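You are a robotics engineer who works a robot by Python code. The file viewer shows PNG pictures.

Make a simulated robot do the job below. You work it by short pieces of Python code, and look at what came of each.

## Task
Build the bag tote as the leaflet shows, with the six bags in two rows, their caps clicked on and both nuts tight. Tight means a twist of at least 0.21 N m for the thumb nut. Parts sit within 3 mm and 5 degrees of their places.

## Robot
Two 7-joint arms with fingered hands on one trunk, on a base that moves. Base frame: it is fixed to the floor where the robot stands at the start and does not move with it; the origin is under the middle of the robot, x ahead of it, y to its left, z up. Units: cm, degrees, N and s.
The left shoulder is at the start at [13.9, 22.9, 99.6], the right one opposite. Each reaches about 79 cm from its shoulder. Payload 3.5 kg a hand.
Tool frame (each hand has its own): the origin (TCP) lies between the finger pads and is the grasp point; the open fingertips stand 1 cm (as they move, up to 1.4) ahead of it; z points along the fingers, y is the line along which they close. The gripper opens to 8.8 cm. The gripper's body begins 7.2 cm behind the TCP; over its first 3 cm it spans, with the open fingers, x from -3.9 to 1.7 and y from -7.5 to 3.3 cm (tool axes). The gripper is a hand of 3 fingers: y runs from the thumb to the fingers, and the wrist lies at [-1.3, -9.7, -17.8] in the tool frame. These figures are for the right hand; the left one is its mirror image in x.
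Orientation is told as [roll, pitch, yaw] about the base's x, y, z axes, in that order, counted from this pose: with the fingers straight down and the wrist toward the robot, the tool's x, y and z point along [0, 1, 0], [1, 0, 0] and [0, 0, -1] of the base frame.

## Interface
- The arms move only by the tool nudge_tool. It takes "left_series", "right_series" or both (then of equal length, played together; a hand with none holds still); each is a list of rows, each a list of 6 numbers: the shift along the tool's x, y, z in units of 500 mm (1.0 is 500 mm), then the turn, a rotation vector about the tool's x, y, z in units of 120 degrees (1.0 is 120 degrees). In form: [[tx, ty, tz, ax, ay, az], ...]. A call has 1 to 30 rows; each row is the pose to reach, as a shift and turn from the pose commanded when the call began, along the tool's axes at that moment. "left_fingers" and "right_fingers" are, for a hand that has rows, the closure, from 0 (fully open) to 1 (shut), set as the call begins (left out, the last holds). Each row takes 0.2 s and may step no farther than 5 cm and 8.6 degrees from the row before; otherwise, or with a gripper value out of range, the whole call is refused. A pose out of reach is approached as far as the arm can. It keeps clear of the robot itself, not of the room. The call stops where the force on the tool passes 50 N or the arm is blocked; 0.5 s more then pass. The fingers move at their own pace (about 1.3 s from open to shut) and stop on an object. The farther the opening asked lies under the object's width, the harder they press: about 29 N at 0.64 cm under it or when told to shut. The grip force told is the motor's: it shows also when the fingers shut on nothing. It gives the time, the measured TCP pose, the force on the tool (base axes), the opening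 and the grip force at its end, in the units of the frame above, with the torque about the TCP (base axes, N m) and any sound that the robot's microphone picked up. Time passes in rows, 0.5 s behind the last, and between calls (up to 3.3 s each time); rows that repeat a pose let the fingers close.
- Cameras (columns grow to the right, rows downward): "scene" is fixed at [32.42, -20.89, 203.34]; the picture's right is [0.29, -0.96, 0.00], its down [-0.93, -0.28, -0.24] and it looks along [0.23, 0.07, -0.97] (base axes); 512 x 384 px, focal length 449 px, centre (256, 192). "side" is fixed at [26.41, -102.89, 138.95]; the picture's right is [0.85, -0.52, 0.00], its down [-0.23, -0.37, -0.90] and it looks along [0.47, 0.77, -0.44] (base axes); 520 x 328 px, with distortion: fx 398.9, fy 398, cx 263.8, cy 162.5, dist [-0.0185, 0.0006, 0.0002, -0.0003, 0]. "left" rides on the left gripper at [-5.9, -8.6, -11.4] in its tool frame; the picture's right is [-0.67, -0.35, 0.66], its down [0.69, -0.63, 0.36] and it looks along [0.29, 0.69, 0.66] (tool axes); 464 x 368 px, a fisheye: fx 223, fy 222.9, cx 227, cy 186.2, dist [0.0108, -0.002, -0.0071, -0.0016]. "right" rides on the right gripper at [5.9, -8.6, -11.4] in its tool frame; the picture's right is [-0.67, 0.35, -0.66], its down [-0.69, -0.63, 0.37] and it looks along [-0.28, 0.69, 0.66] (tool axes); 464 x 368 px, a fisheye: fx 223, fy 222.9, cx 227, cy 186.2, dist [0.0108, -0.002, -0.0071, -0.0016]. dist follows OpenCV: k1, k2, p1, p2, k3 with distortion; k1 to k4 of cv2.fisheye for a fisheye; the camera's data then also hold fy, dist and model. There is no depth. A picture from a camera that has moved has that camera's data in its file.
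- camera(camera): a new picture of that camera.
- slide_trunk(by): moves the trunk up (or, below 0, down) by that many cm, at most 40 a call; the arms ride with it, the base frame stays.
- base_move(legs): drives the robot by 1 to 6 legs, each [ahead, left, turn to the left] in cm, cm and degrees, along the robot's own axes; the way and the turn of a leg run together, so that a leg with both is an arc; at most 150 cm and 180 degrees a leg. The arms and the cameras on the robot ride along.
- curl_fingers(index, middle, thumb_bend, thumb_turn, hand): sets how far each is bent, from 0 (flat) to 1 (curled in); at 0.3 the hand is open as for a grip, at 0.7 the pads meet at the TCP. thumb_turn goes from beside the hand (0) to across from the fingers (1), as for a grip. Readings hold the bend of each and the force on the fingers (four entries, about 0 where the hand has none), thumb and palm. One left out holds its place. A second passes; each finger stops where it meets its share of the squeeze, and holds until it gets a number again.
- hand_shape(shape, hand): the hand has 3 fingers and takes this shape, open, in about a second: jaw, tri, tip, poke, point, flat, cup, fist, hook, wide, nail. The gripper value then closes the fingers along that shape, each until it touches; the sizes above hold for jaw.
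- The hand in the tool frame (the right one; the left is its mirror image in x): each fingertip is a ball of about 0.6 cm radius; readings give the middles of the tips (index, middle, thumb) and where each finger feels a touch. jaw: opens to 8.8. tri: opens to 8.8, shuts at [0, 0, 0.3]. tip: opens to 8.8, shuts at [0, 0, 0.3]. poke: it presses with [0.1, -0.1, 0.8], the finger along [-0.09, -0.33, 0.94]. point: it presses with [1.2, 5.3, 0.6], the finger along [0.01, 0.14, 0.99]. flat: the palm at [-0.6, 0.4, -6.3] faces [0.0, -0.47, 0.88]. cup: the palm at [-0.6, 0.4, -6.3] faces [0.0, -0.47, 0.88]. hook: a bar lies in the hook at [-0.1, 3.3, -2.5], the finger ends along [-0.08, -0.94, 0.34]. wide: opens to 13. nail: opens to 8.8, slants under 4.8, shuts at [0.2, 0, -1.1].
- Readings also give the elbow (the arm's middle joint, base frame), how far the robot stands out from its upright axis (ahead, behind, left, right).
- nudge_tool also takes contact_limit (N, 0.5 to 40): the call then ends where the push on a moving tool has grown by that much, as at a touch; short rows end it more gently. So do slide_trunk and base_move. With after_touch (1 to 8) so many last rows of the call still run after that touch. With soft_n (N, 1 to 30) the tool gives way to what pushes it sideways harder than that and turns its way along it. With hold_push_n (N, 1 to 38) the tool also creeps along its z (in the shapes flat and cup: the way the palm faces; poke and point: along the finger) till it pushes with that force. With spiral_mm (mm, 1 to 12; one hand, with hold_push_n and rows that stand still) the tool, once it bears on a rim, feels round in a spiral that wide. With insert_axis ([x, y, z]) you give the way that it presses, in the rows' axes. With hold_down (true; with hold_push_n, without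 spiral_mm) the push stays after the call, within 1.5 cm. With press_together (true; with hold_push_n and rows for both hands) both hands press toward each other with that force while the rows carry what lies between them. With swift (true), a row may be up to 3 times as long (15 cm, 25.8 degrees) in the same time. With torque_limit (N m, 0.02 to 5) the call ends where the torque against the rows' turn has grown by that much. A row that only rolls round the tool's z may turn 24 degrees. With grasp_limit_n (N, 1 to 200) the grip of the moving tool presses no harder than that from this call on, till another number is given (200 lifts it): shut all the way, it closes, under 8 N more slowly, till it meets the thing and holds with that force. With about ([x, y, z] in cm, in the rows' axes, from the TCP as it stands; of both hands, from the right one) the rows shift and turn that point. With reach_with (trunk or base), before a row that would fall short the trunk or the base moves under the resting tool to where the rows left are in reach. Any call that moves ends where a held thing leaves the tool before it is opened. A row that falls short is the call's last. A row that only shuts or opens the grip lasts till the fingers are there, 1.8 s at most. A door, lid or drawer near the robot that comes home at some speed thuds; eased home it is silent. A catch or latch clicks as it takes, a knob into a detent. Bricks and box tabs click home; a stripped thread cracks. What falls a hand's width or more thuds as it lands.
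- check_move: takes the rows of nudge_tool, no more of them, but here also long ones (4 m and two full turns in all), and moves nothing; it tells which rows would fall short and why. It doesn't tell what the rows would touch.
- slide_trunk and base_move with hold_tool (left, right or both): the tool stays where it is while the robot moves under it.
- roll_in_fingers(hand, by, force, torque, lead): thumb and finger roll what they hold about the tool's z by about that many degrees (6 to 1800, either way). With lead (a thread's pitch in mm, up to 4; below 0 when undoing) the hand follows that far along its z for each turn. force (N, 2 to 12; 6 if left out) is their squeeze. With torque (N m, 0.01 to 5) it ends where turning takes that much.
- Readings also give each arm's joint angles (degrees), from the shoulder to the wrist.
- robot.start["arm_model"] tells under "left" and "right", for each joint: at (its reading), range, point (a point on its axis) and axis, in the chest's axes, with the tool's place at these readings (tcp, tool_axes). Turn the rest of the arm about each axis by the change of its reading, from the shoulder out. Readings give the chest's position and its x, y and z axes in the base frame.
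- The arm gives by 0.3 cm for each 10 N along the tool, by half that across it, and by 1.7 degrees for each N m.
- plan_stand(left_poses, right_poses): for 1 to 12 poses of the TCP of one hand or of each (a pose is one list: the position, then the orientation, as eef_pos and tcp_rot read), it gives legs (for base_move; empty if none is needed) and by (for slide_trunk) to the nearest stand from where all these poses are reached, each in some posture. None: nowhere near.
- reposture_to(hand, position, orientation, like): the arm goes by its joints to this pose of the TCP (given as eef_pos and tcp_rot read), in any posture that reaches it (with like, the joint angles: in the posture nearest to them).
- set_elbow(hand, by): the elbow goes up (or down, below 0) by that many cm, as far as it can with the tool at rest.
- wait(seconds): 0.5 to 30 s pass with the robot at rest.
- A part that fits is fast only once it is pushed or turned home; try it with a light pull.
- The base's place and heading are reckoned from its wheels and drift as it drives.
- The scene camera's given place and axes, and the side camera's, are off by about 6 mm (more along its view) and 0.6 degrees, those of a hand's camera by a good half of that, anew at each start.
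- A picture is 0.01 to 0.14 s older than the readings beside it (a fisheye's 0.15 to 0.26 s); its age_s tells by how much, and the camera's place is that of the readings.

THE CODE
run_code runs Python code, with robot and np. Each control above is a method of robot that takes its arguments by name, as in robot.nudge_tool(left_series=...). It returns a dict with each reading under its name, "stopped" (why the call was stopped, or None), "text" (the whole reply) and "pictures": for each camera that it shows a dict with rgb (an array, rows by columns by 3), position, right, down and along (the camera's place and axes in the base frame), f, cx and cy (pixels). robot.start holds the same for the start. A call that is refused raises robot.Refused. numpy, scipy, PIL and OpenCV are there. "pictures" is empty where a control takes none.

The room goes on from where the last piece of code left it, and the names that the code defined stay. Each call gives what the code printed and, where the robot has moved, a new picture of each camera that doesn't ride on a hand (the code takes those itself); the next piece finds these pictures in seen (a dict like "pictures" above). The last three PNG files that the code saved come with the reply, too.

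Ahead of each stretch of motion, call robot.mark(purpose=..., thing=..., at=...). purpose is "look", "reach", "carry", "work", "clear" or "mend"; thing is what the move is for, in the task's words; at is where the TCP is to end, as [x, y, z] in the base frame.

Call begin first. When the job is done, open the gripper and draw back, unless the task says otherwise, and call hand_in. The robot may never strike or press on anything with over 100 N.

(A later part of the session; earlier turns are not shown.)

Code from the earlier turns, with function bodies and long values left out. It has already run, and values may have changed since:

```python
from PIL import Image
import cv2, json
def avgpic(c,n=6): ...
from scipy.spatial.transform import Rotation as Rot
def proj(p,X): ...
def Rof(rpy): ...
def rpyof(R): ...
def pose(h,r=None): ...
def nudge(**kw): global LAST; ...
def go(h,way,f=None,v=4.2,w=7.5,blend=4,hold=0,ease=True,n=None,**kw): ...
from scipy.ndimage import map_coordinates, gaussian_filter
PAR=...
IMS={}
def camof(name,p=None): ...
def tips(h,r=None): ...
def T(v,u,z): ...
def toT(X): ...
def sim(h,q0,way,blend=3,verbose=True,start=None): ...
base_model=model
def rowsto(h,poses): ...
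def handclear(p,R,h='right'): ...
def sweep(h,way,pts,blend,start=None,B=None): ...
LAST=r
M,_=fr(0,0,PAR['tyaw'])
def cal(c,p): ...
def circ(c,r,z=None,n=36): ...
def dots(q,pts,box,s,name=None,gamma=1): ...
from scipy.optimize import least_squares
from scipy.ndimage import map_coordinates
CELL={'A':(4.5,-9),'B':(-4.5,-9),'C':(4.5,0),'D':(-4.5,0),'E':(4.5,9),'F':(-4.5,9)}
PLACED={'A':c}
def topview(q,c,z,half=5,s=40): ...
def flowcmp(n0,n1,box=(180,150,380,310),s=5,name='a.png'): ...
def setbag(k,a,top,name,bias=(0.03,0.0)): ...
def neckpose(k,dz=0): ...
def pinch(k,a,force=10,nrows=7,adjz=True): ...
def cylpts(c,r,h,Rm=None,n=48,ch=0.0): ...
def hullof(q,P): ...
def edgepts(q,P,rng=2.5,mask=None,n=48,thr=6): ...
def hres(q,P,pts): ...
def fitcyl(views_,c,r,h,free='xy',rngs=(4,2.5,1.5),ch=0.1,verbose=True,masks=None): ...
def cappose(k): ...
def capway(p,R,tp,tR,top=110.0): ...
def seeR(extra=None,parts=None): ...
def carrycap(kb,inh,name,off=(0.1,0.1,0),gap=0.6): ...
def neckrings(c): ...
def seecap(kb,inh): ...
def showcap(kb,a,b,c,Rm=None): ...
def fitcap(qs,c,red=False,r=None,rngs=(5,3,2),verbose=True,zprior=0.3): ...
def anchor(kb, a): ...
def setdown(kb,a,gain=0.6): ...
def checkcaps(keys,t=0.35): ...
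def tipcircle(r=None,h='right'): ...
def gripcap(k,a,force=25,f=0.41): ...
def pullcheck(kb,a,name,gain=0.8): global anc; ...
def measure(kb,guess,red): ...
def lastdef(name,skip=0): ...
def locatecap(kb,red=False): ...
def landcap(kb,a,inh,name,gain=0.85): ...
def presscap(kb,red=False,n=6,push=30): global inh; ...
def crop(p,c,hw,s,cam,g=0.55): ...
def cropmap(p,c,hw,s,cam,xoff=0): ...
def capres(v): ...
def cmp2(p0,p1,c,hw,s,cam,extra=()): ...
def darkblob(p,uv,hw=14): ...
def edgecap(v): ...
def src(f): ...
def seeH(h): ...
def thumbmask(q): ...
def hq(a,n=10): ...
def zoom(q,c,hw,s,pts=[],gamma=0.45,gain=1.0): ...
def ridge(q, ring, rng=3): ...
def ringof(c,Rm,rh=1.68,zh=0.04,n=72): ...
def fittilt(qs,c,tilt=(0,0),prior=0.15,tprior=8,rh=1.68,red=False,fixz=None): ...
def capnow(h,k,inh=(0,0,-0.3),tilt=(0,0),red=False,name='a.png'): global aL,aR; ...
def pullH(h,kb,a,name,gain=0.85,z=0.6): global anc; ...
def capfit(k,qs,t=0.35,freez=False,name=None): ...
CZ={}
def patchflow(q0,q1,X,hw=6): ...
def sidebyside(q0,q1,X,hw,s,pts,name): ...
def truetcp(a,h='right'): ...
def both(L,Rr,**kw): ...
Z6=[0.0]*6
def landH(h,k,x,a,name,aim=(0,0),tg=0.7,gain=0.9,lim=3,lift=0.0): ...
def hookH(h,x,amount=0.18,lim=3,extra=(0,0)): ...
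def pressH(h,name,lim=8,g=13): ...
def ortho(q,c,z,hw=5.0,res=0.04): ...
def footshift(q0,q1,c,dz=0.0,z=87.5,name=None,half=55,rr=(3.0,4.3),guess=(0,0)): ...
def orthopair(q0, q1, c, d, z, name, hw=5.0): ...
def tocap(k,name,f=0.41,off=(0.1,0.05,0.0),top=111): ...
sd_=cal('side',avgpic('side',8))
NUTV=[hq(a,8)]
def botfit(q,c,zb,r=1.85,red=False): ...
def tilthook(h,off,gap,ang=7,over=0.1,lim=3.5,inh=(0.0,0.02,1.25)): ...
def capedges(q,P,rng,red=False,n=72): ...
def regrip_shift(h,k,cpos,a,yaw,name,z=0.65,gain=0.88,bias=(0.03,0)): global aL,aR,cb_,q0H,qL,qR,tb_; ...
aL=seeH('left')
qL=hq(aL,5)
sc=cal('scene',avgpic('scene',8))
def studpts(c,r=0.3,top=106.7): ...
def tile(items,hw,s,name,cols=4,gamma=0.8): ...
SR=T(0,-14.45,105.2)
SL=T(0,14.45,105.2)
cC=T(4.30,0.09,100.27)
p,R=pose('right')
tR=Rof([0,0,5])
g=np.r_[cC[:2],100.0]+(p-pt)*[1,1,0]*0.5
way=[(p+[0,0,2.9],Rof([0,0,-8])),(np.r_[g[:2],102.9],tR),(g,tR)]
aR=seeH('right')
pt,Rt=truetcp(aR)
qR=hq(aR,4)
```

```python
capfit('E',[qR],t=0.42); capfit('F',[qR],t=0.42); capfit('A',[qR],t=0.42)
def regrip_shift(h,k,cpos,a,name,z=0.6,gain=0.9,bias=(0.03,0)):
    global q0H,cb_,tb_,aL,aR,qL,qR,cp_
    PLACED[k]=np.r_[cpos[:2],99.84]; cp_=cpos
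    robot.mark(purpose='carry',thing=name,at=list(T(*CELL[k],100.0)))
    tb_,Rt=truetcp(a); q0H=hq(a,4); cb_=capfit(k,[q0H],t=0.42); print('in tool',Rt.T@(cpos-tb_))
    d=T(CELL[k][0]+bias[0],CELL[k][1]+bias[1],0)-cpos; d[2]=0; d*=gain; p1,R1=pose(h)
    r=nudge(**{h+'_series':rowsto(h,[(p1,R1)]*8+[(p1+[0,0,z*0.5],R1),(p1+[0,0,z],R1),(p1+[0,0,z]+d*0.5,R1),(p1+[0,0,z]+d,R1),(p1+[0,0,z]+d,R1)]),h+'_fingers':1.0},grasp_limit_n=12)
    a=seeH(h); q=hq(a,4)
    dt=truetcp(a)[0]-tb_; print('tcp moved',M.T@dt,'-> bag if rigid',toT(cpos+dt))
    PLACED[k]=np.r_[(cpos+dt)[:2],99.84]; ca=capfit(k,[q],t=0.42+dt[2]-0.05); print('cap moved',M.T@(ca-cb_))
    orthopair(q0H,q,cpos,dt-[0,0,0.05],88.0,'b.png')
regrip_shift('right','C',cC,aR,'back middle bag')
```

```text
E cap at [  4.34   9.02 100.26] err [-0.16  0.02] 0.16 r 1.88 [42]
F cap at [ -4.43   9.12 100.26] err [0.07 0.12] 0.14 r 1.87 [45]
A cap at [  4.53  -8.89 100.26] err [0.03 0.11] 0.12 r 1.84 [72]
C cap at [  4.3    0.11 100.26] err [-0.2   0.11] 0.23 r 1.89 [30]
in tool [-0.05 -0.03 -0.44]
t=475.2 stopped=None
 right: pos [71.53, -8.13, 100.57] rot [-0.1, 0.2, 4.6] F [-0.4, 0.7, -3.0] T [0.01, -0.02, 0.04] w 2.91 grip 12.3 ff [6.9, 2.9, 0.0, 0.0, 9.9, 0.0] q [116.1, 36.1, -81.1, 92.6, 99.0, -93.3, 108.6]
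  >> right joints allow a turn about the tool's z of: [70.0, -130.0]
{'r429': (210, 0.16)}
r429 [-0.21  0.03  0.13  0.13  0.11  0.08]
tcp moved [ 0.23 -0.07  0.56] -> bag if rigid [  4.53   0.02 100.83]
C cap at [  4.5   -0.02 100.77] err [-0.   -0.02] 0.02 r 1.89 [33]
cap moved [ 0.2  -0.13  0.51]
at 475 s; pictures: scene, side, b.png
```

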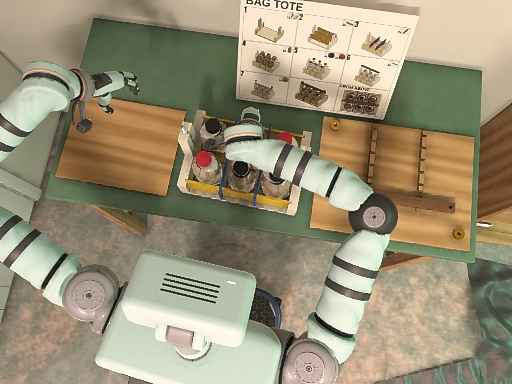

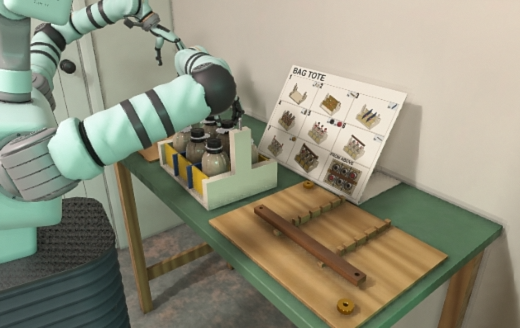

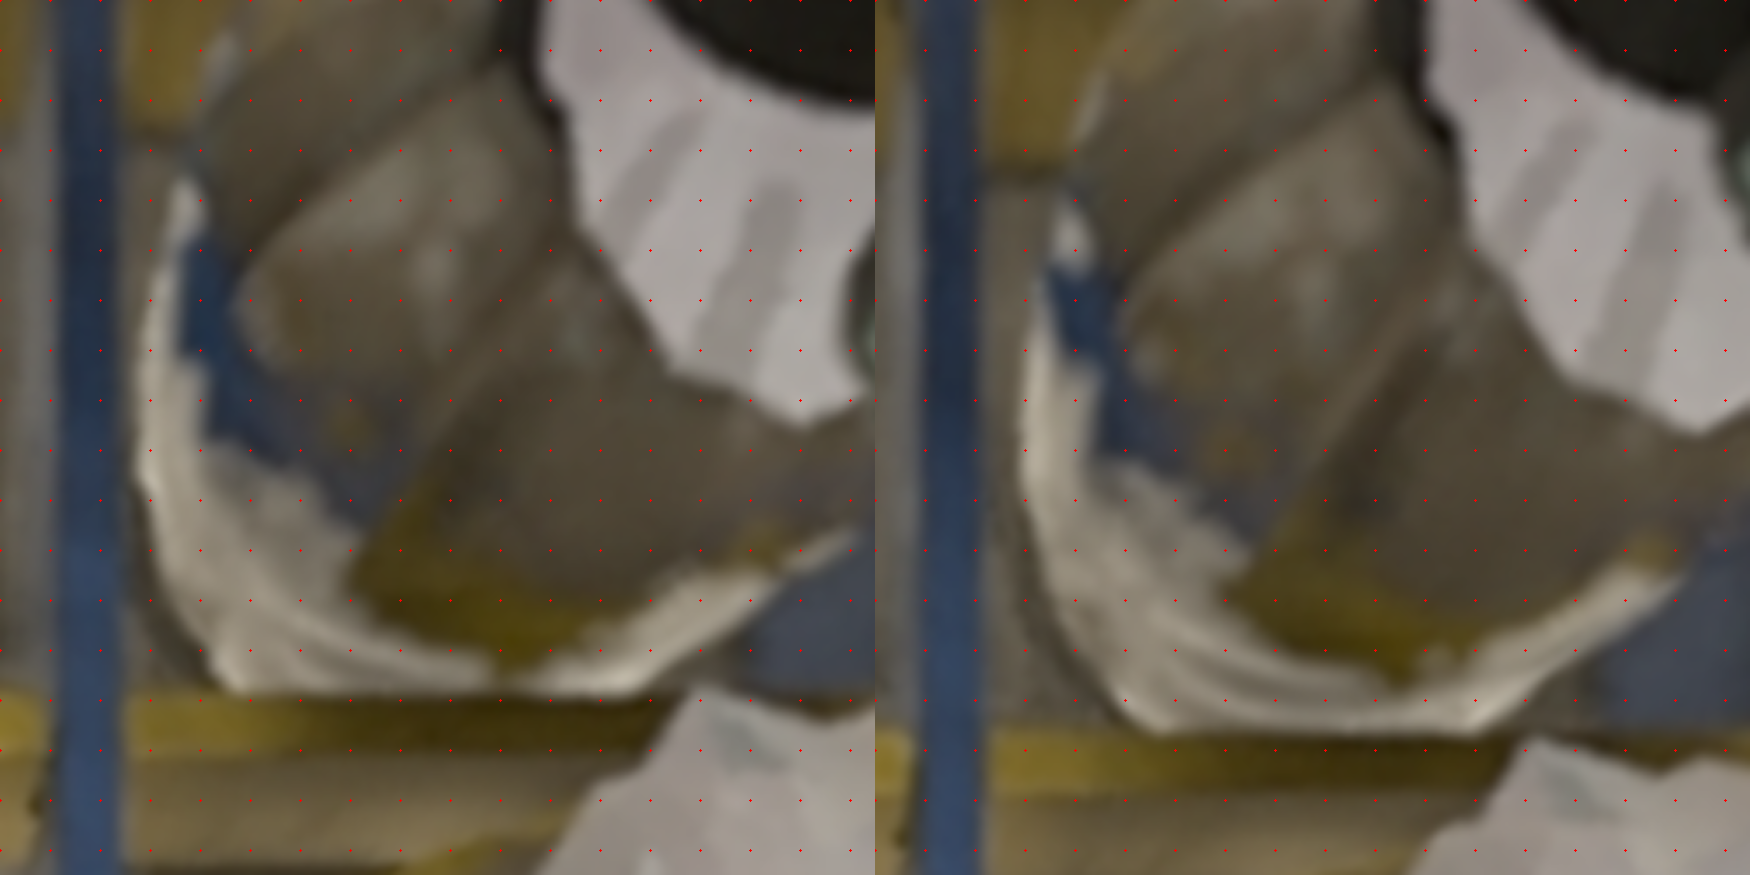

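```python
p,R=pose('right'); d=M@np.array([0.04,0.02,0]); D=Rot.from_rotvec(M@np.radians([0.2,-0.4,0])).as_matrix(); R1=D@R
r=nudge(right_series=rowsto('right',[(p+d-[0,0,z],R1) for z in np.arange(0.1,1.4,0.14)]),contact_limit=5)
aR=seeH('right'); qR=hq(aR,5); PLACED['C']=T(4.5,0,99.84); ca=capfit('C',[qR],t=0.42); dt=ca-cb_
orthopair(q0H,qR,cp_,dt,88.0,'b.png')
if np.hypot(*(toT(ca)[:2]-CELL['C']))<0.15:
    robot.mark(purpose='clear',thing='back middle bag',at=list(pose('right')[0]))
    r=nudge(right_series=[Z6],right_fingers=0.38)
    aL=seeH('left'); aR=seeH('right'); qL=hq(aL,5); qR=hq(aR,5)
    ca=capfit('C',[qR,qL],t=0.42); capfit('C',[qR],t=0.42); CZ['C']=ca; PLACED['C']=np.r_[ca[:2],99.84]; capfit('D',[qR,qL],t=0.35)
```

```text
t=477.2 stopped=stopped in row 8 (right hand): the force on the tool changed by as much as was asked; the commanded pose now lies on the row's line, as far along as the tool got
 right: pos [71.46, -8.05, 99.91] rot [0.0, -0.3, 5.1] F [-0.2, -0.1, -1.0] T [-0.01, 0.0, -0.02] w 2.97 grip 11.9 ff [7.9, 4.0, 0.1, 0.0, 11.2, 0.0] q [115.4, 36.0, -81.2, 93.1, 97.4, -92.6, 108.5]
  >> right joints allow a turn about the tool's z of: [70.0, -130.0] | stopped in row 8 (right hand): the force on the tool changed by as much as was asked; the commanded pose now lies on the row's line, as far along as the tool got
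{'r430': (180, 0.15)}
r430 [-0.07 -0.04  0.16  0.11  0.15  0.09]
C cap at [  4.57  -0.04 100.26] err [ 0.07 -0.04] 0.08 r 1.88 [32]
t=478.5 stopped=None
 right: pos [71.72, -8.14, 99.95] rot [0.0, -0.3, 5.1] F [-0.3, 1.3, 0.5] T [-0.01, -0.05, 0.0] w 5.4 grip 0.1 ff [0.0, 0.1, 0.1, 0.0, 0.1, 0.0] q [115.3, 36.0, -81.2, 93.1, 97.3, -92.5, 108.4]
  >> right joints allow a turn about the tool's z of: [70.0, -130.0]
{'l431': (186, 0.15)}
l431 [ 0.    0.13 -0.08 -0.06 -0.02  0.05]
{'r432': (186, 0.17)}
r432 [-0.15 -0.06  0.11  0.1   0.1   0.17]
C cap at [  4.53  -0.02 100.26] err [ 0.03 -0.02] 0.03 r 1.87 [37, 40]
C cap at [  4.53  -0.04 100.26] err [ 0.03 -0.04] 0.05 r 1.89 [35]
D cap at [ -4.61  -0.03 100.19] err [-0.11 -0.03] 0.11 r 1.87 [32, 42]
at 479 s; pictures: scene, side, b.png
```

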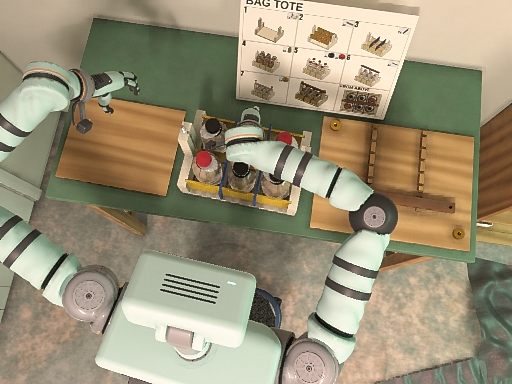

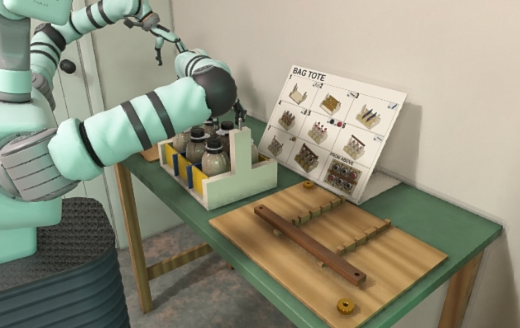

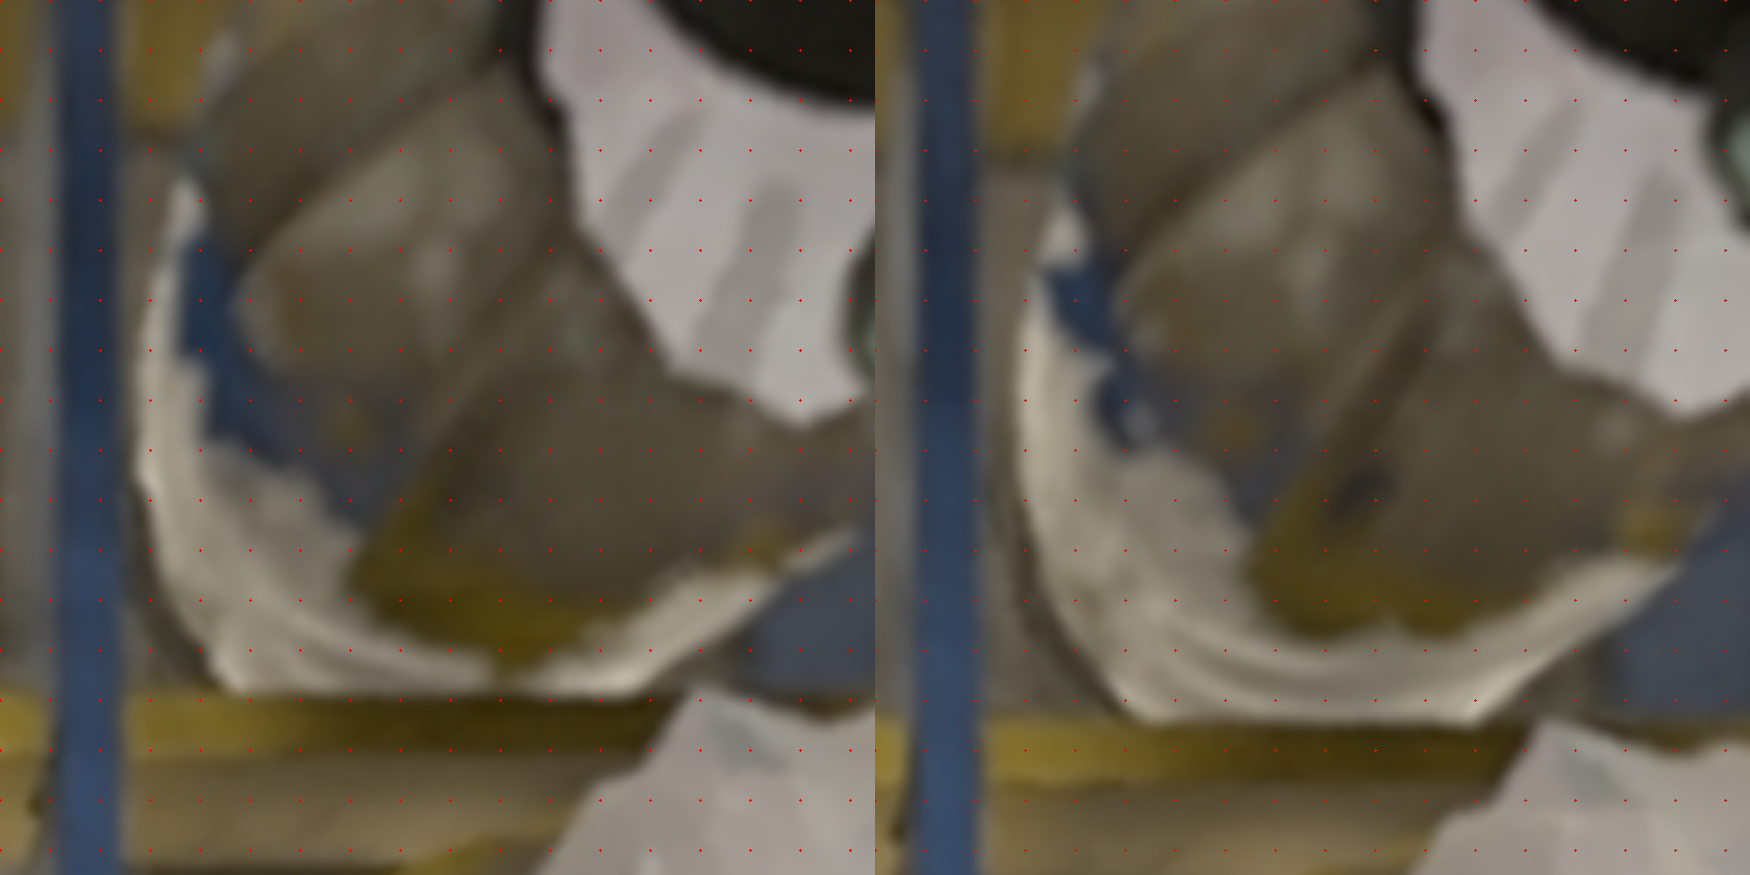

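```python
MH=Rof([0,0,0]); ha=np.radians(PAR['ha']); MH=np.array([[np.cos(ha),-np.sin(ha),0],[np.sin(ha),np.cos(ha),0],[0,0,1]]); OH=np.array([PAR['hx'],PAR['hy'],0])
def Hh(a,b,z): return OH+MH@np.array([a,b,z])
def boxpts(M_,o,lo,hi,step=0.25):
    P=[]; C=[lo,hi]
    for ax in range(3):
        o1,o2=[i for i in range(3) if i!=ax]
        for i in (0,1):
            for j in (0,1):
                for t in np.arange(lo[ax],hi[ax]+1e-6,step):
                    x=np.zeros(3); x[ax]=t; x[o1]=C[i][o1]; x[o2]=C[j][o2]; P.append(x)
    return np.array(P)@M_.T+o
HB=boxpts(MH,OH,[-1.34,-15.75,86.57],[1.34,15.75,88.07]); HO=[circ(Hh(0,s*14.45,88.07),0.45)[::2] for s in (1,-1)]
q335=camof('r335'); q391=NUTV[0]; q409=NUTV[1]; sd2=cal('side',avgpic('side',10)); sc=cal('scene',avgpic('scene',10))
tile([(q335,Hh(0,14.45,87.5),[HB]+HO),(q335,Hh(0,-14.45,87.5),[HB]+HO),(camof('r412'),Hh(0,-14.45,87.5),[HB]+HO),(camof('r337'),Hh(0,-14.45,87.5),[HB]+HO)],30,14,'a.png',cols=2,gamma=0.7)
tile([(sd2,Hh(0,14.45,87.5),[HB]+HO),(sd2,Hh(0,-14.45,87.5),[HB]+HO),(sc,Hh(0,14.45,87.5),[HB]+HO),(sc,Hh(0,-14.45,87.5),[HB]+HO)],18,22,'b.png',cols=2,gamma=0.7)
# leaflet, flattened
def leafflat(q,W=1600,H=1250):
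    C=[np.array([PAR[f'l{i}{a}'] for a in 'xyz']) for i in range(4)]; s,t=np.meshgrid(np.linspace(0,1,W),np.linspace(0,1,H))
    X=(C[3][None]*((1-s)*(1-t)).reshape(-1,1)+C[2]*(s*(1-t)).reshape(-1,1)+C[1]*(s*t).reshape(-1,1)+C[0]*((1-s)*t).reshape(-1,1)); P=proj(q,X).reshape(H,W,2).astype(np.float32)
    return cv2.remap(q['rgb'],P[...,0],P[...,1],cv2.INTER_CUBIC)
Image.fromarray(leafflat(camof('l358'))).save('c.png')
```

```text
at 479 s; pictures: a.png, b.png, c.png
```

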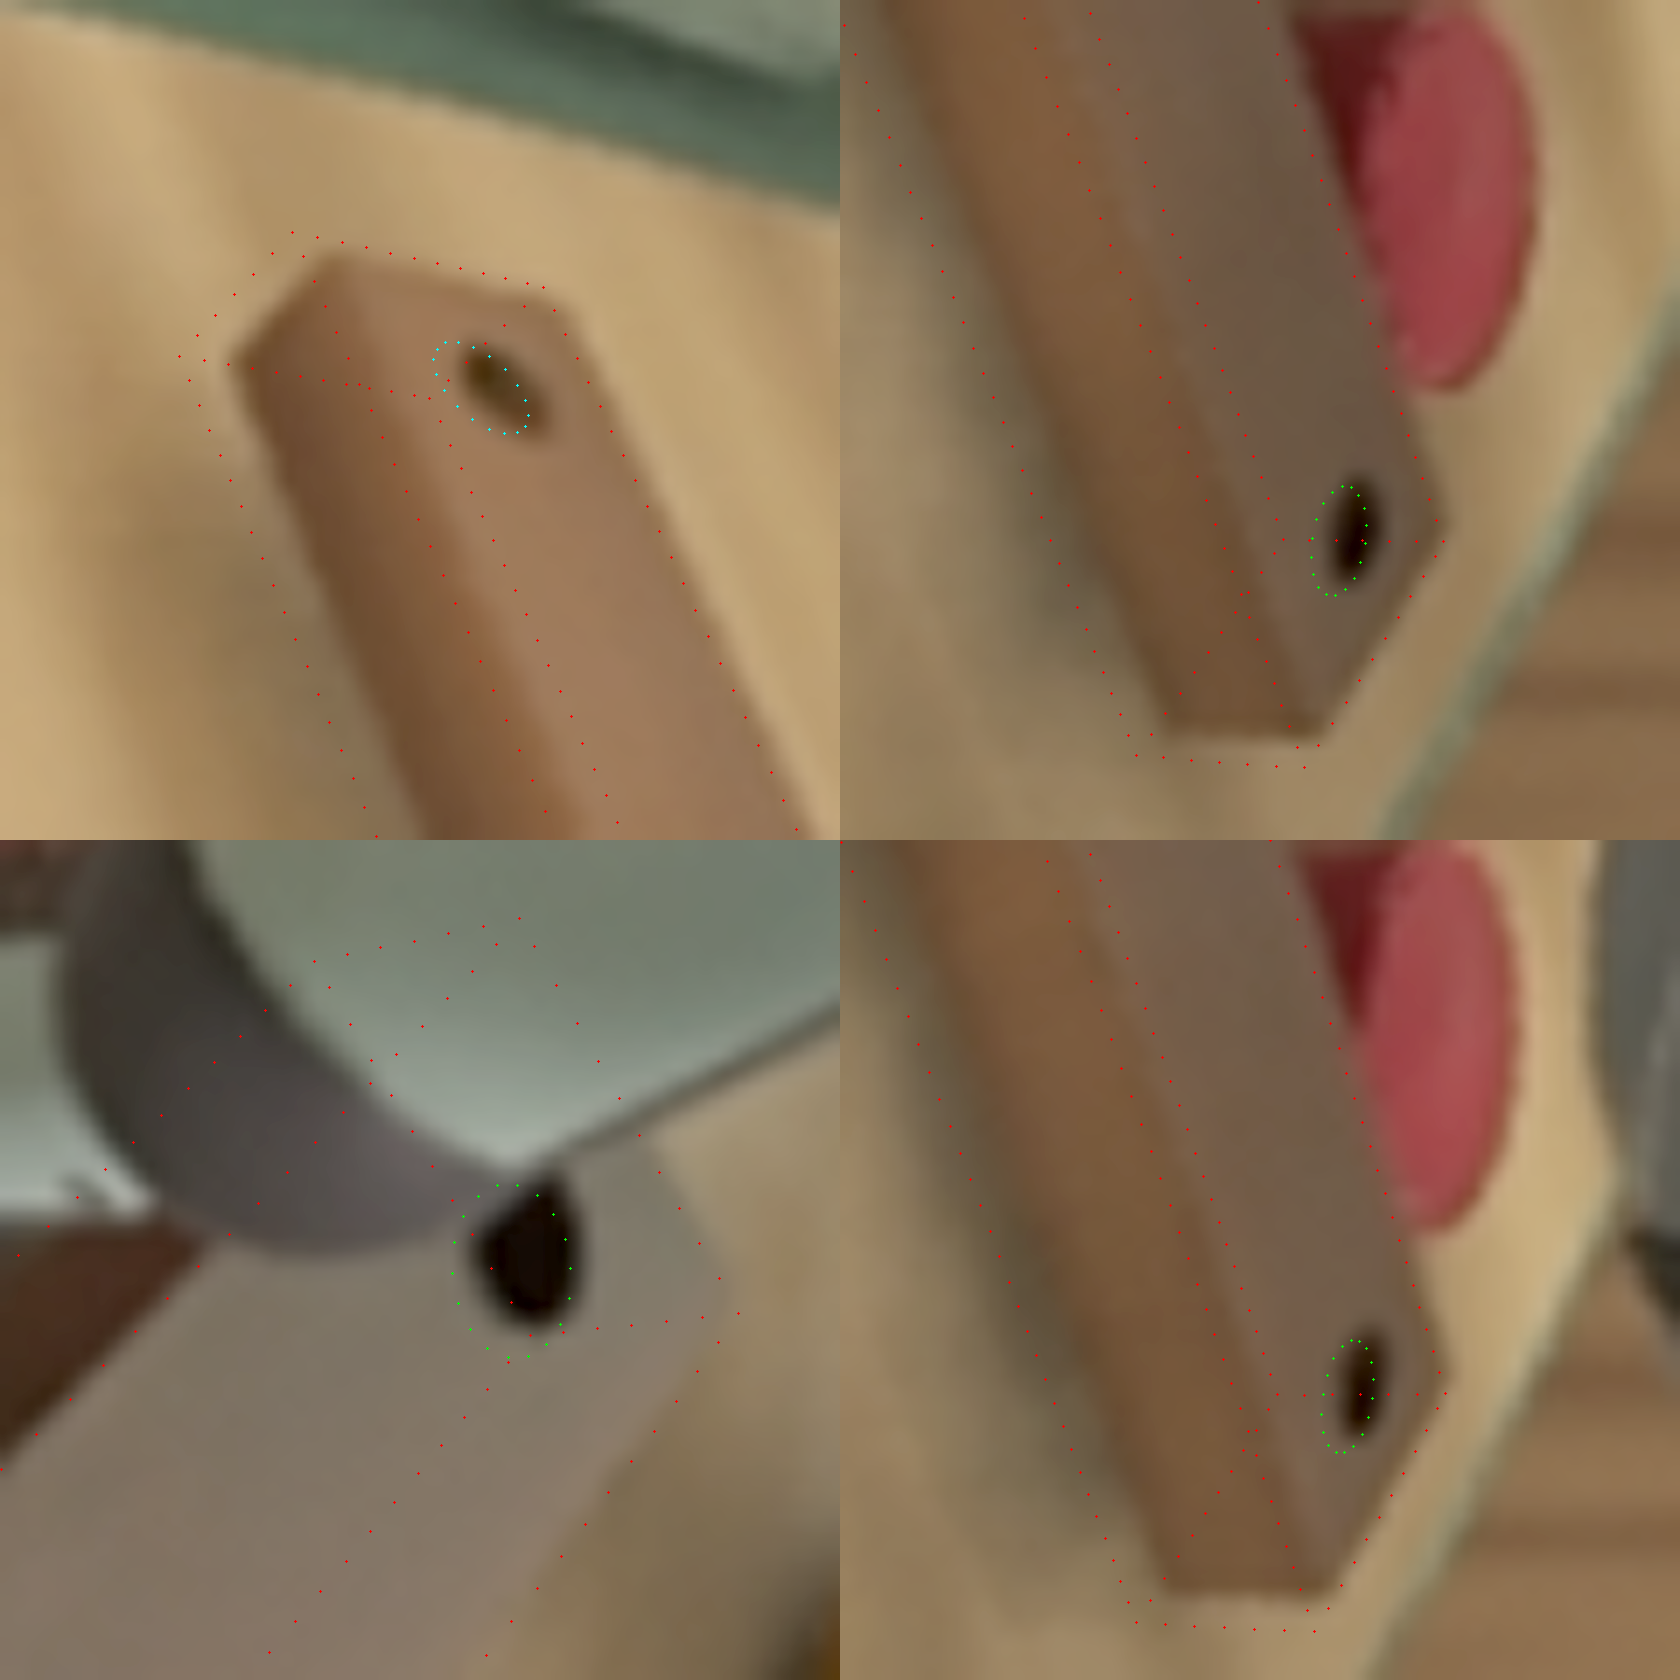

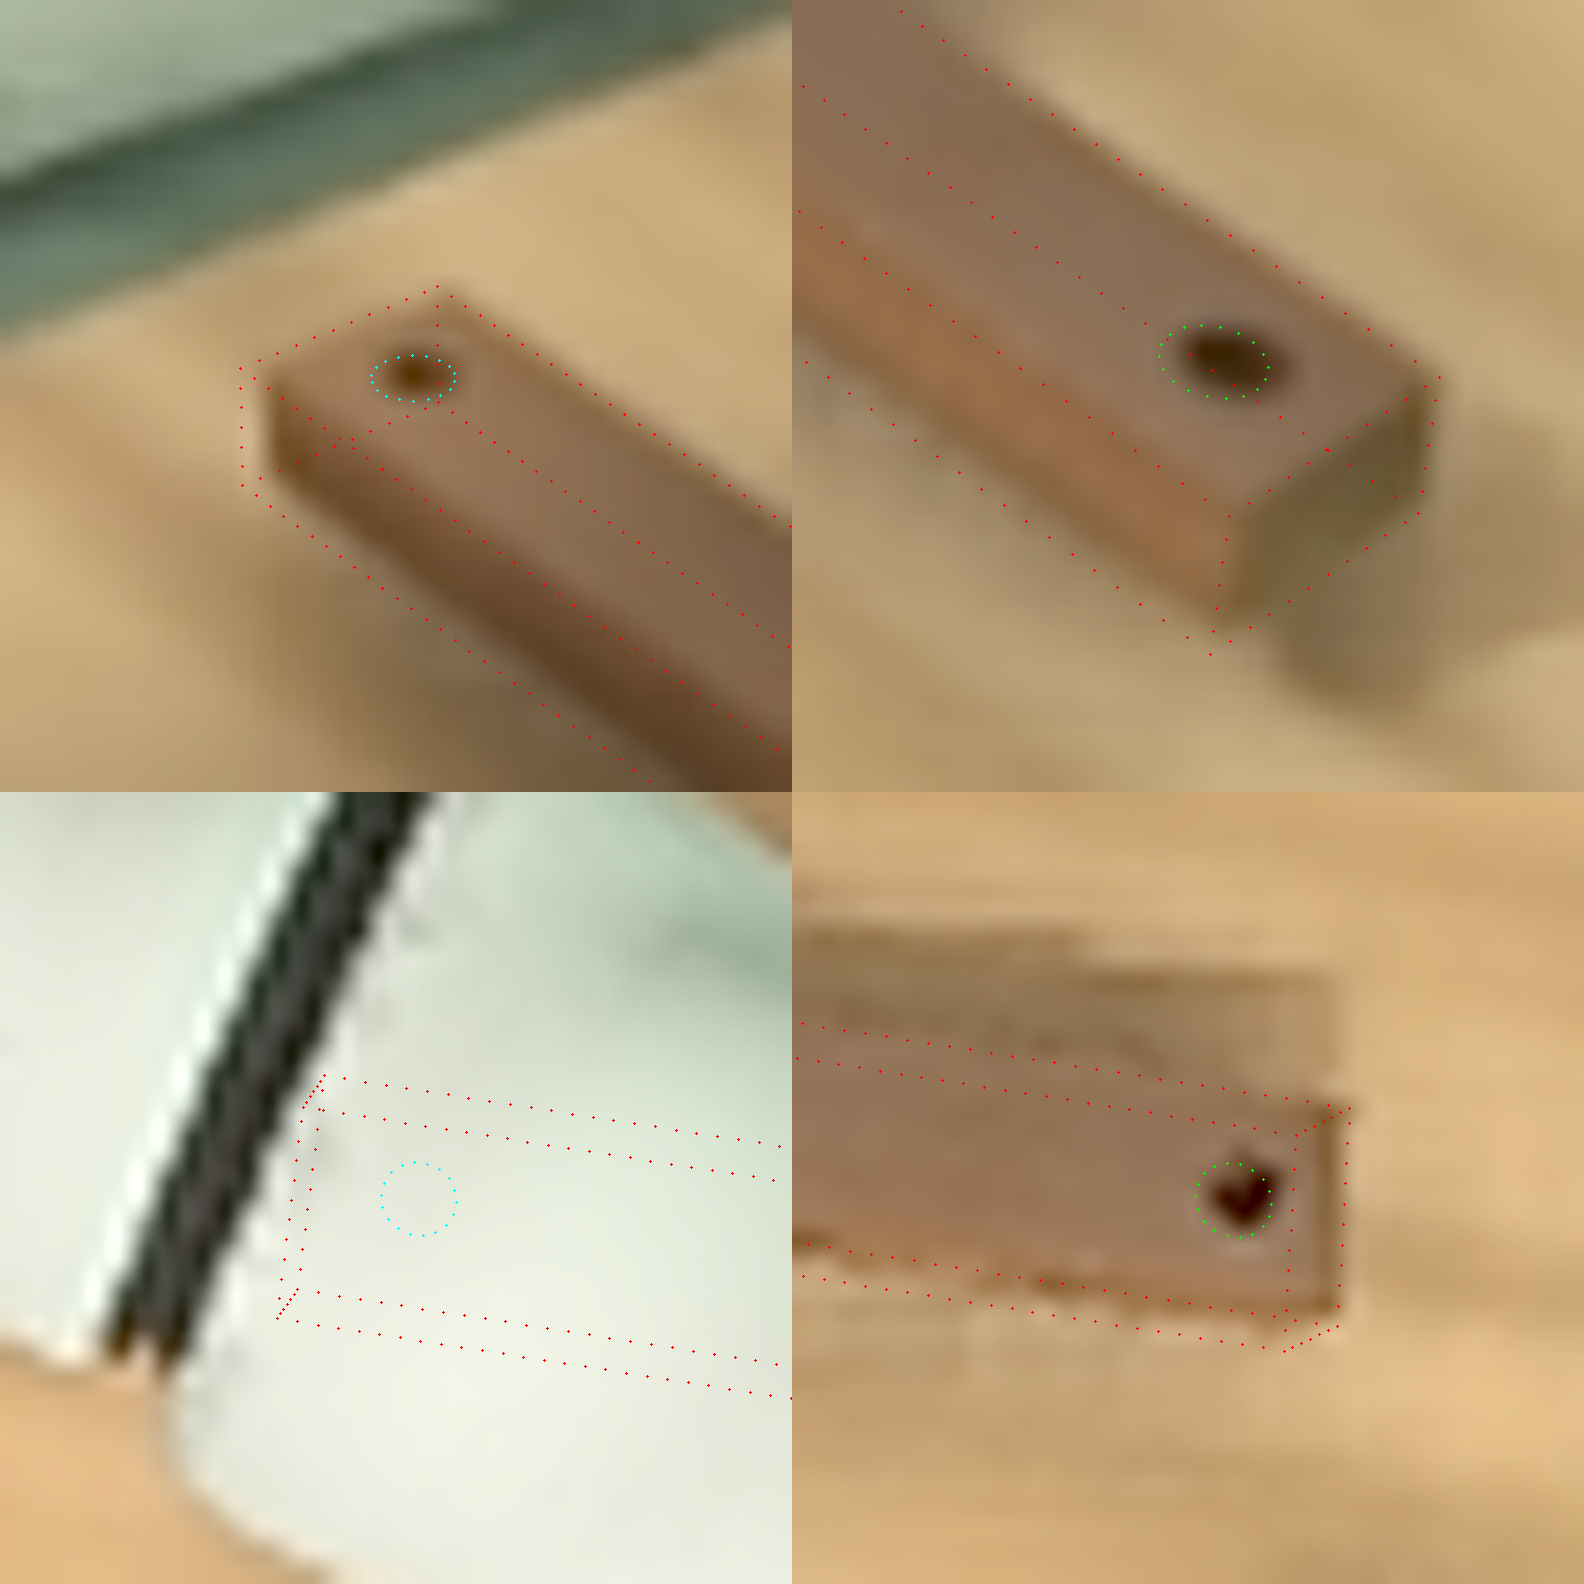

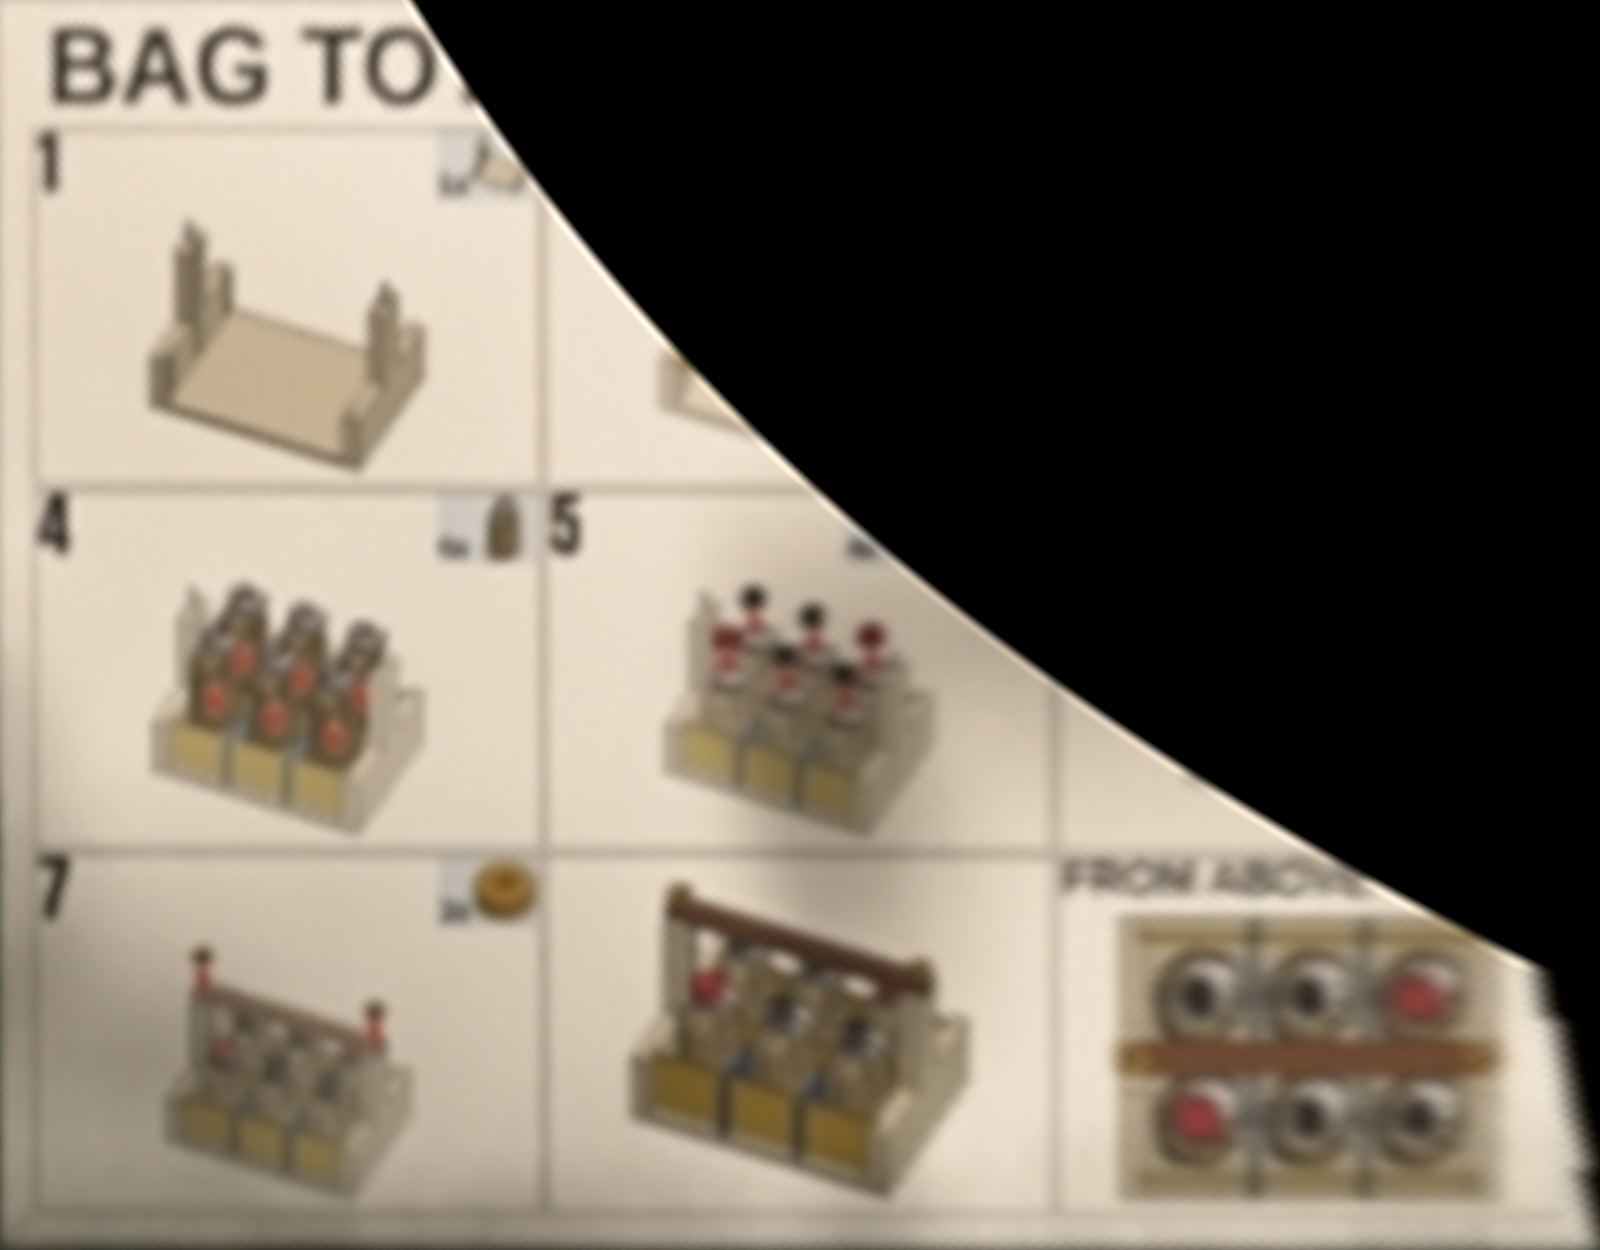

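```python
def holeedge(q,c,r=0.44,n=28,Rm=None):
    g=gaussian_filter(q['rgb'].astype(float).mean(2),0.4); t=np.linspace(0,2*np.pi,n,endpoint=False); ring=np.c_[np.cos(t),np.sin(t),0*t]*r
    if Rm is not None: ring=ring@Rm.T
    U=proj(q,c+ring); u0=proj(q,c)[0]; rp=np.linalg.norm(U-u0,axis=1).max()
    yy,xx=np.mgrid[:g.shape[0],:g.shape[1]]; near=np.hypot(xx-u0[0],yy-u0[1])<rp*1.25+1; bg=np.percentile(g[near],75); w=near*np.clip(bg-g-0.3*(bg-g[near].min()),0,None); u1=np.array([(w*xx).sum(),(w*yy).sum()])/w.sum()
    out=[]
    for d in U-u0:
        s=np.arange(0.3,1.7,0.02); Q=u1+s[:,None]*d; v=map_coordinates(g,[Q[:,1],Q[:,0]],order=3,prefilter=False); gr=np.gradient(v); i=gr.argmax()
        if 0<i<len(s)-1 and v[-1]-v[0]>8: out.append(Q[i])
    return np.array(out).reshape(-1,2)
def holefit(qs,c,zprior=0.3,r0=0.44,verbose=True,Rm=None):
    c=np.array(c,float); c0=c.copy(); r=r0
    for it in range(2):
        pts=[holeedge(q,c,r,Rm=Rm) for q in qs]
        s=least_squares(lambda v:np.concatenate([hres(q,circ(v[:3],v[3]),p) for q,p in zip(qs,pts) if len(p)]+[[(v[2]-c0[2])/zprior*0.5,(v[3]-r0)*3]]),np.r_[c,r],loss='cauchy',f_scale=0.3,diff_step=1e-5,x_scale=0.1); c=s.x[:3]; r=s.x[3]
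    if verbose: print('hole',c,'r',round(r,3),[len(p) for p in pts],round(float(np.median(np.abs(s.fun))),2))
    return c
scH=cal('scene',IMS['sc52']['p']) if False else None
h1=holefit([q335,camof('r337'),q391,camof('r394'),sd2],Hh(0.1,14.4,88.07))
h2=holefit([q335,camof('r337'),camof('r336'),sd2,sc],Hh(0.1,-14.5,88.07))
for qs in ([q335],[q391],[sd2]): holefit(qs,h1,zprior=0.001)
for qs in ([q335],[sd2],[sc],[camof('r412')]): holefit(qs,h2,zprior=0.001)
print('dist',np.linalg.norm(h1-h2),'yaw',np.degrees(np.arctan2(-(h1-h2)[0],(h1-h2)[1])),'mid',(h1+h2)/2)
```

```text
hole [ 67.03 -34.21  88.07] r 0.426 [28, 28, 28, 15, 28] 0.2
hole [ 70.34 -63.01  88.09] r 0.426 [28, 28, 28, 28, 28] 0.19
hole [ 67.02 -34.21  88.07] r 0.425 [28] 0.09
hole [ 67.02 -34.32  88.07] r 0.414 [28] 0.09
hole [ 66.88 -34.21  88.07] r 0.395 [28] 0.1
hole [ 70.37 -63.    88.09] r 0.424 [28] 0.03
hole [ 70.27 -63.05  88.09] r 0.422 [28] 0.04
hole [ 70.2  -63.06  88.09] r 0.371 [28] 0.11
hole [ 70.18 -63.11  88.09] r 0.43 [28] 0.11
dist 28.98792714729672 yaw 6.551073674504993 mid [ 68.68 -48.61  88.08]
at 479 s; pictures: none, as the robot has not moved
```

```python
HC=np.array([68.65,-48.62,88.07]); HA=6.55
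p,R=pose('right'); Rg=Rof([0,0,HA]); g=np.r_[HC[:2],87.65]
way=capway(p,R,g+[0,0,1.9],Rg,top=111)
q1=sim('right',LAST['right_joint angles'],way,blend=7); sweep('right',way,tips('right')-[0,0,0.6],7)
robot.mark(purpose='reach',thing='handle bar',at=list(g))
r=go('right',way,f=0.45,blend=7,hold=1)
aR=seeH('right'); qR=hq(aR,5); aL=seeH('left'); qL=hq(aL,5); sc=cal('scene',avgpic('scene',8))
for k in 'ABCDEF': capfit(k,[sc,qL],t=0.42)
Image.fromarray(qR['rgb']).resize((1392,1104),Image.BICUBIC).save('a.png')
sc_before=sc
```

```text
[ 78.  98. -76. 113.  86. -49.  53.] elbow [ 34.19 -63.49 115.59] min clear [18.5 16.3 16.  15.3] margin 31
held clearance [ 7.7  9.2 10.7 12.1 13.  12.8 12.2 11.   9.8  8.5  7.2  5.9  4.8  3.9  3.4  3.4  3.8  4.7  5.8  7.1  8.4  9.8 11.  12.3 13.5 14.9 16.2 17.5 18.9 20.2 21.4
 22.5 23.3 23.7 24.  24.1 24.1 24.1 24.1 24.1 24.1 24.1 24.1 24.1 24.1 24.1] {'knuckle': 8.7, 'palm': 10.2, 'flange': 11.0, 'wrist': 13.9, 'cam': 9.2}
t=483.8 stopped=None
 right: pos [68.35, -48.65, 89.42] rot [0.1, 0.1, 6.4] F [0.1, 0.1, 0.2] T [-0.01, -0.02, -0.02] w 4.84 grip 0.1 ff [0.0, 0.0, 0.1, 0.0, 0.0, 0.0] q [77.7, 97.6, -76.1, 113.6, 84.9, -48.5, 53.7]
  >> right joints allow a turn about the tool's z of: [90.0, -110.0]
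{'r433': (129, 0.23)}
r433 [-0.2   0.02 -0.06 -0.07 -0.1   0.05]
{'l434': (261, 0.13)}
l434 [ 0.01  0.04 -0.14 -0.04  0.01 -0.01]
A cap at [  4.6   -8.93 100.26] err [0.1  0.07] 0.12 r 1.79 [72, 72]
B cap at [ -4.43  -8.95 100.26] err [0.07 0.05] 0.09 r 1.84 [36, 52]
C cap at [  4.53  -0.04 100.26] err [ 0.03 -0.04] 0.05 r 1.85 [38, 44]
D cap at [ -4.64  -0.02 100.26] err [-0.14 -0.02] 0.15 r 1.86 [40, 42]
E cap at [  4.35   9.04 100.26] err [-0.15  0.04] 0.16 r 1.84 [39, 12]
F cap at [ -4.43   9.22 100.26] err [0.07 0.22] 0.23 r 1.85 [72, 72]
at 484 s; pictures: scene, side, a.png
```

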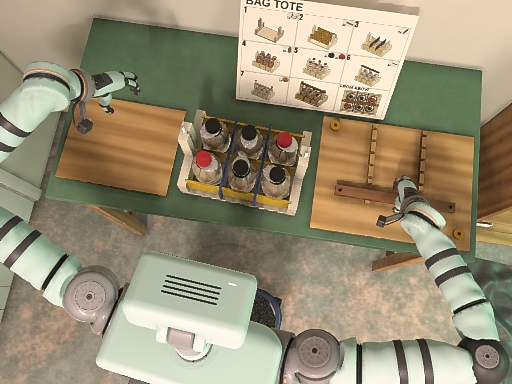

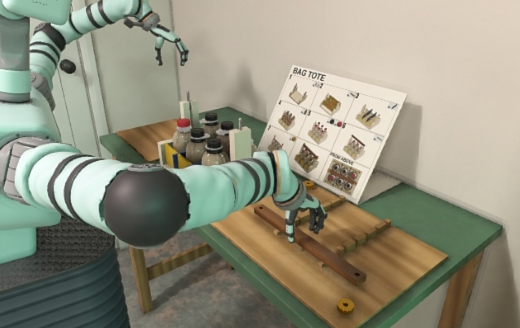

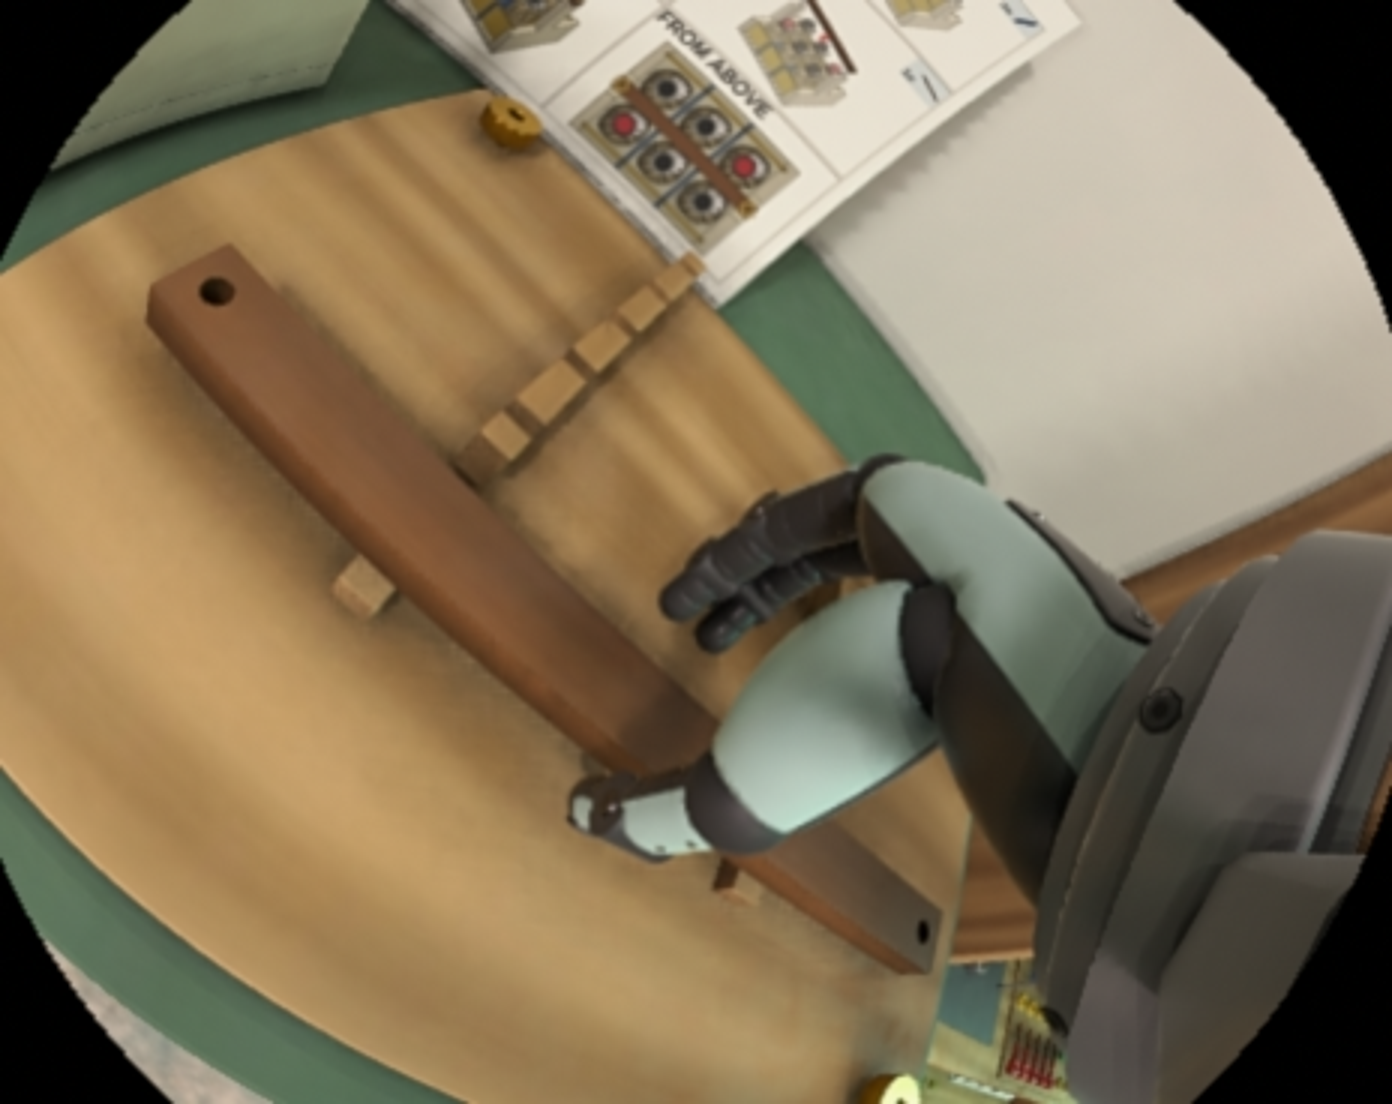

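```python
sd2=cal('side',avgpic('side',8)); NUTV.append(qR)
g1=holefit([qR,sc,sd2],h1,zprior=0.1); g2=holefit([qR,sc,sd2],h2,zprior=0.1)
g1r=holefit([qR],h1,zprior=0.001); g2r=holefit([qR],h2,zprior=0.001)
pt,Rt=truetcp(aR); print(Rt.T@(g1r-pt),Rt.T@(g2r-pt),rpyof(Rt))
mid=(g1r+g2r)/2; yaw=np.degrees(np.arctan2(-(g1-g2)[0],(g1-g2)[1])); print(mid,yaw)
p,R=pose('right'); Rg=Rof([0,0,yaw]); g=np.r_[mid[:2],87.68]+Rg@[0.05,0.05,0]
tp=p+(g-pt); tR=Rg@Rt.T@R
r=go('right',[(tp,tR)],v=1.0)
aR=seeH('right'); qR0=hq(aR,5); pt,Rt=truetcp(aR)
g1r=holefit([qR0],h1,zprior=0.001); g2r=holefit([qR0],h2,zprior=0.001); print(Rt.T@(g1r-pt),Rt.T@(g2r-pt),rpyof(Rt),pt)
HB=boxpts(Rof([0,0,yaw])[:, [1,0,2]]*[1,1,-1],np.r_[mid[:2],0],[-1.25,-15.7,86.65],[1.25,15.7,88.07],0.4)
Image.fromarray(dots(qR0,[HB,tips('right')],(0,0,464,368),4,gamma=0.8)).save('a.png')
```

```text
hole [ 66.84 -34.19  88.09] r 0.449 [28, 28, 28] 0.09
hole [ 70.22 -63.07  88.09] r 0.415 [28, 28, 28] 0.15
hole [ 66.84 -34.17  88.07] r 0.451 [28] 0.05
hole [ 70.1  -63.07  88.09] r 0.416 [28] 0.05
[14.33  0.24  1.24] [-14.75   0.29   1.16] [0.11 0.17 6.34]
[ 68.47 -48.62  88.08] 6.683535957352306
t=485.2 stopped=None
 right: pos [68.77, -48.72, 87.75] rot [0.1, 0.0, 6.4] F [-0.4, -0.7, 0.4] T [-0.04, -0.02, 0.04] w 4.84 grip 0.2 ff [0.0, 0.0, 0.0, 0.1, 0.1, 0.1] q [76.0, 96.1, -76.6, 112.2, 82.2, -46.5, 54.0]
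  >> right joints allow a turn about the tool's z of: [90.0, -110.0]
{'r435': (124, 0.21)}
r435 [-0.14 -0.04 -0.23 -0.14 -0.11  0.07]
hole [ 66.82 -34.2   88.07] r 0.457 [28] 0.04
hole [ 70.12 -63.05  88.09] r 0.419 [28] 0.08
[14.5  -0.07 -0.25] [-14.54  -0.03  -0.37] [0.19 0.16 6.43] [ 68.52 -48.6   87.77]
at 485 s; pictures: scene, side, a.png
```

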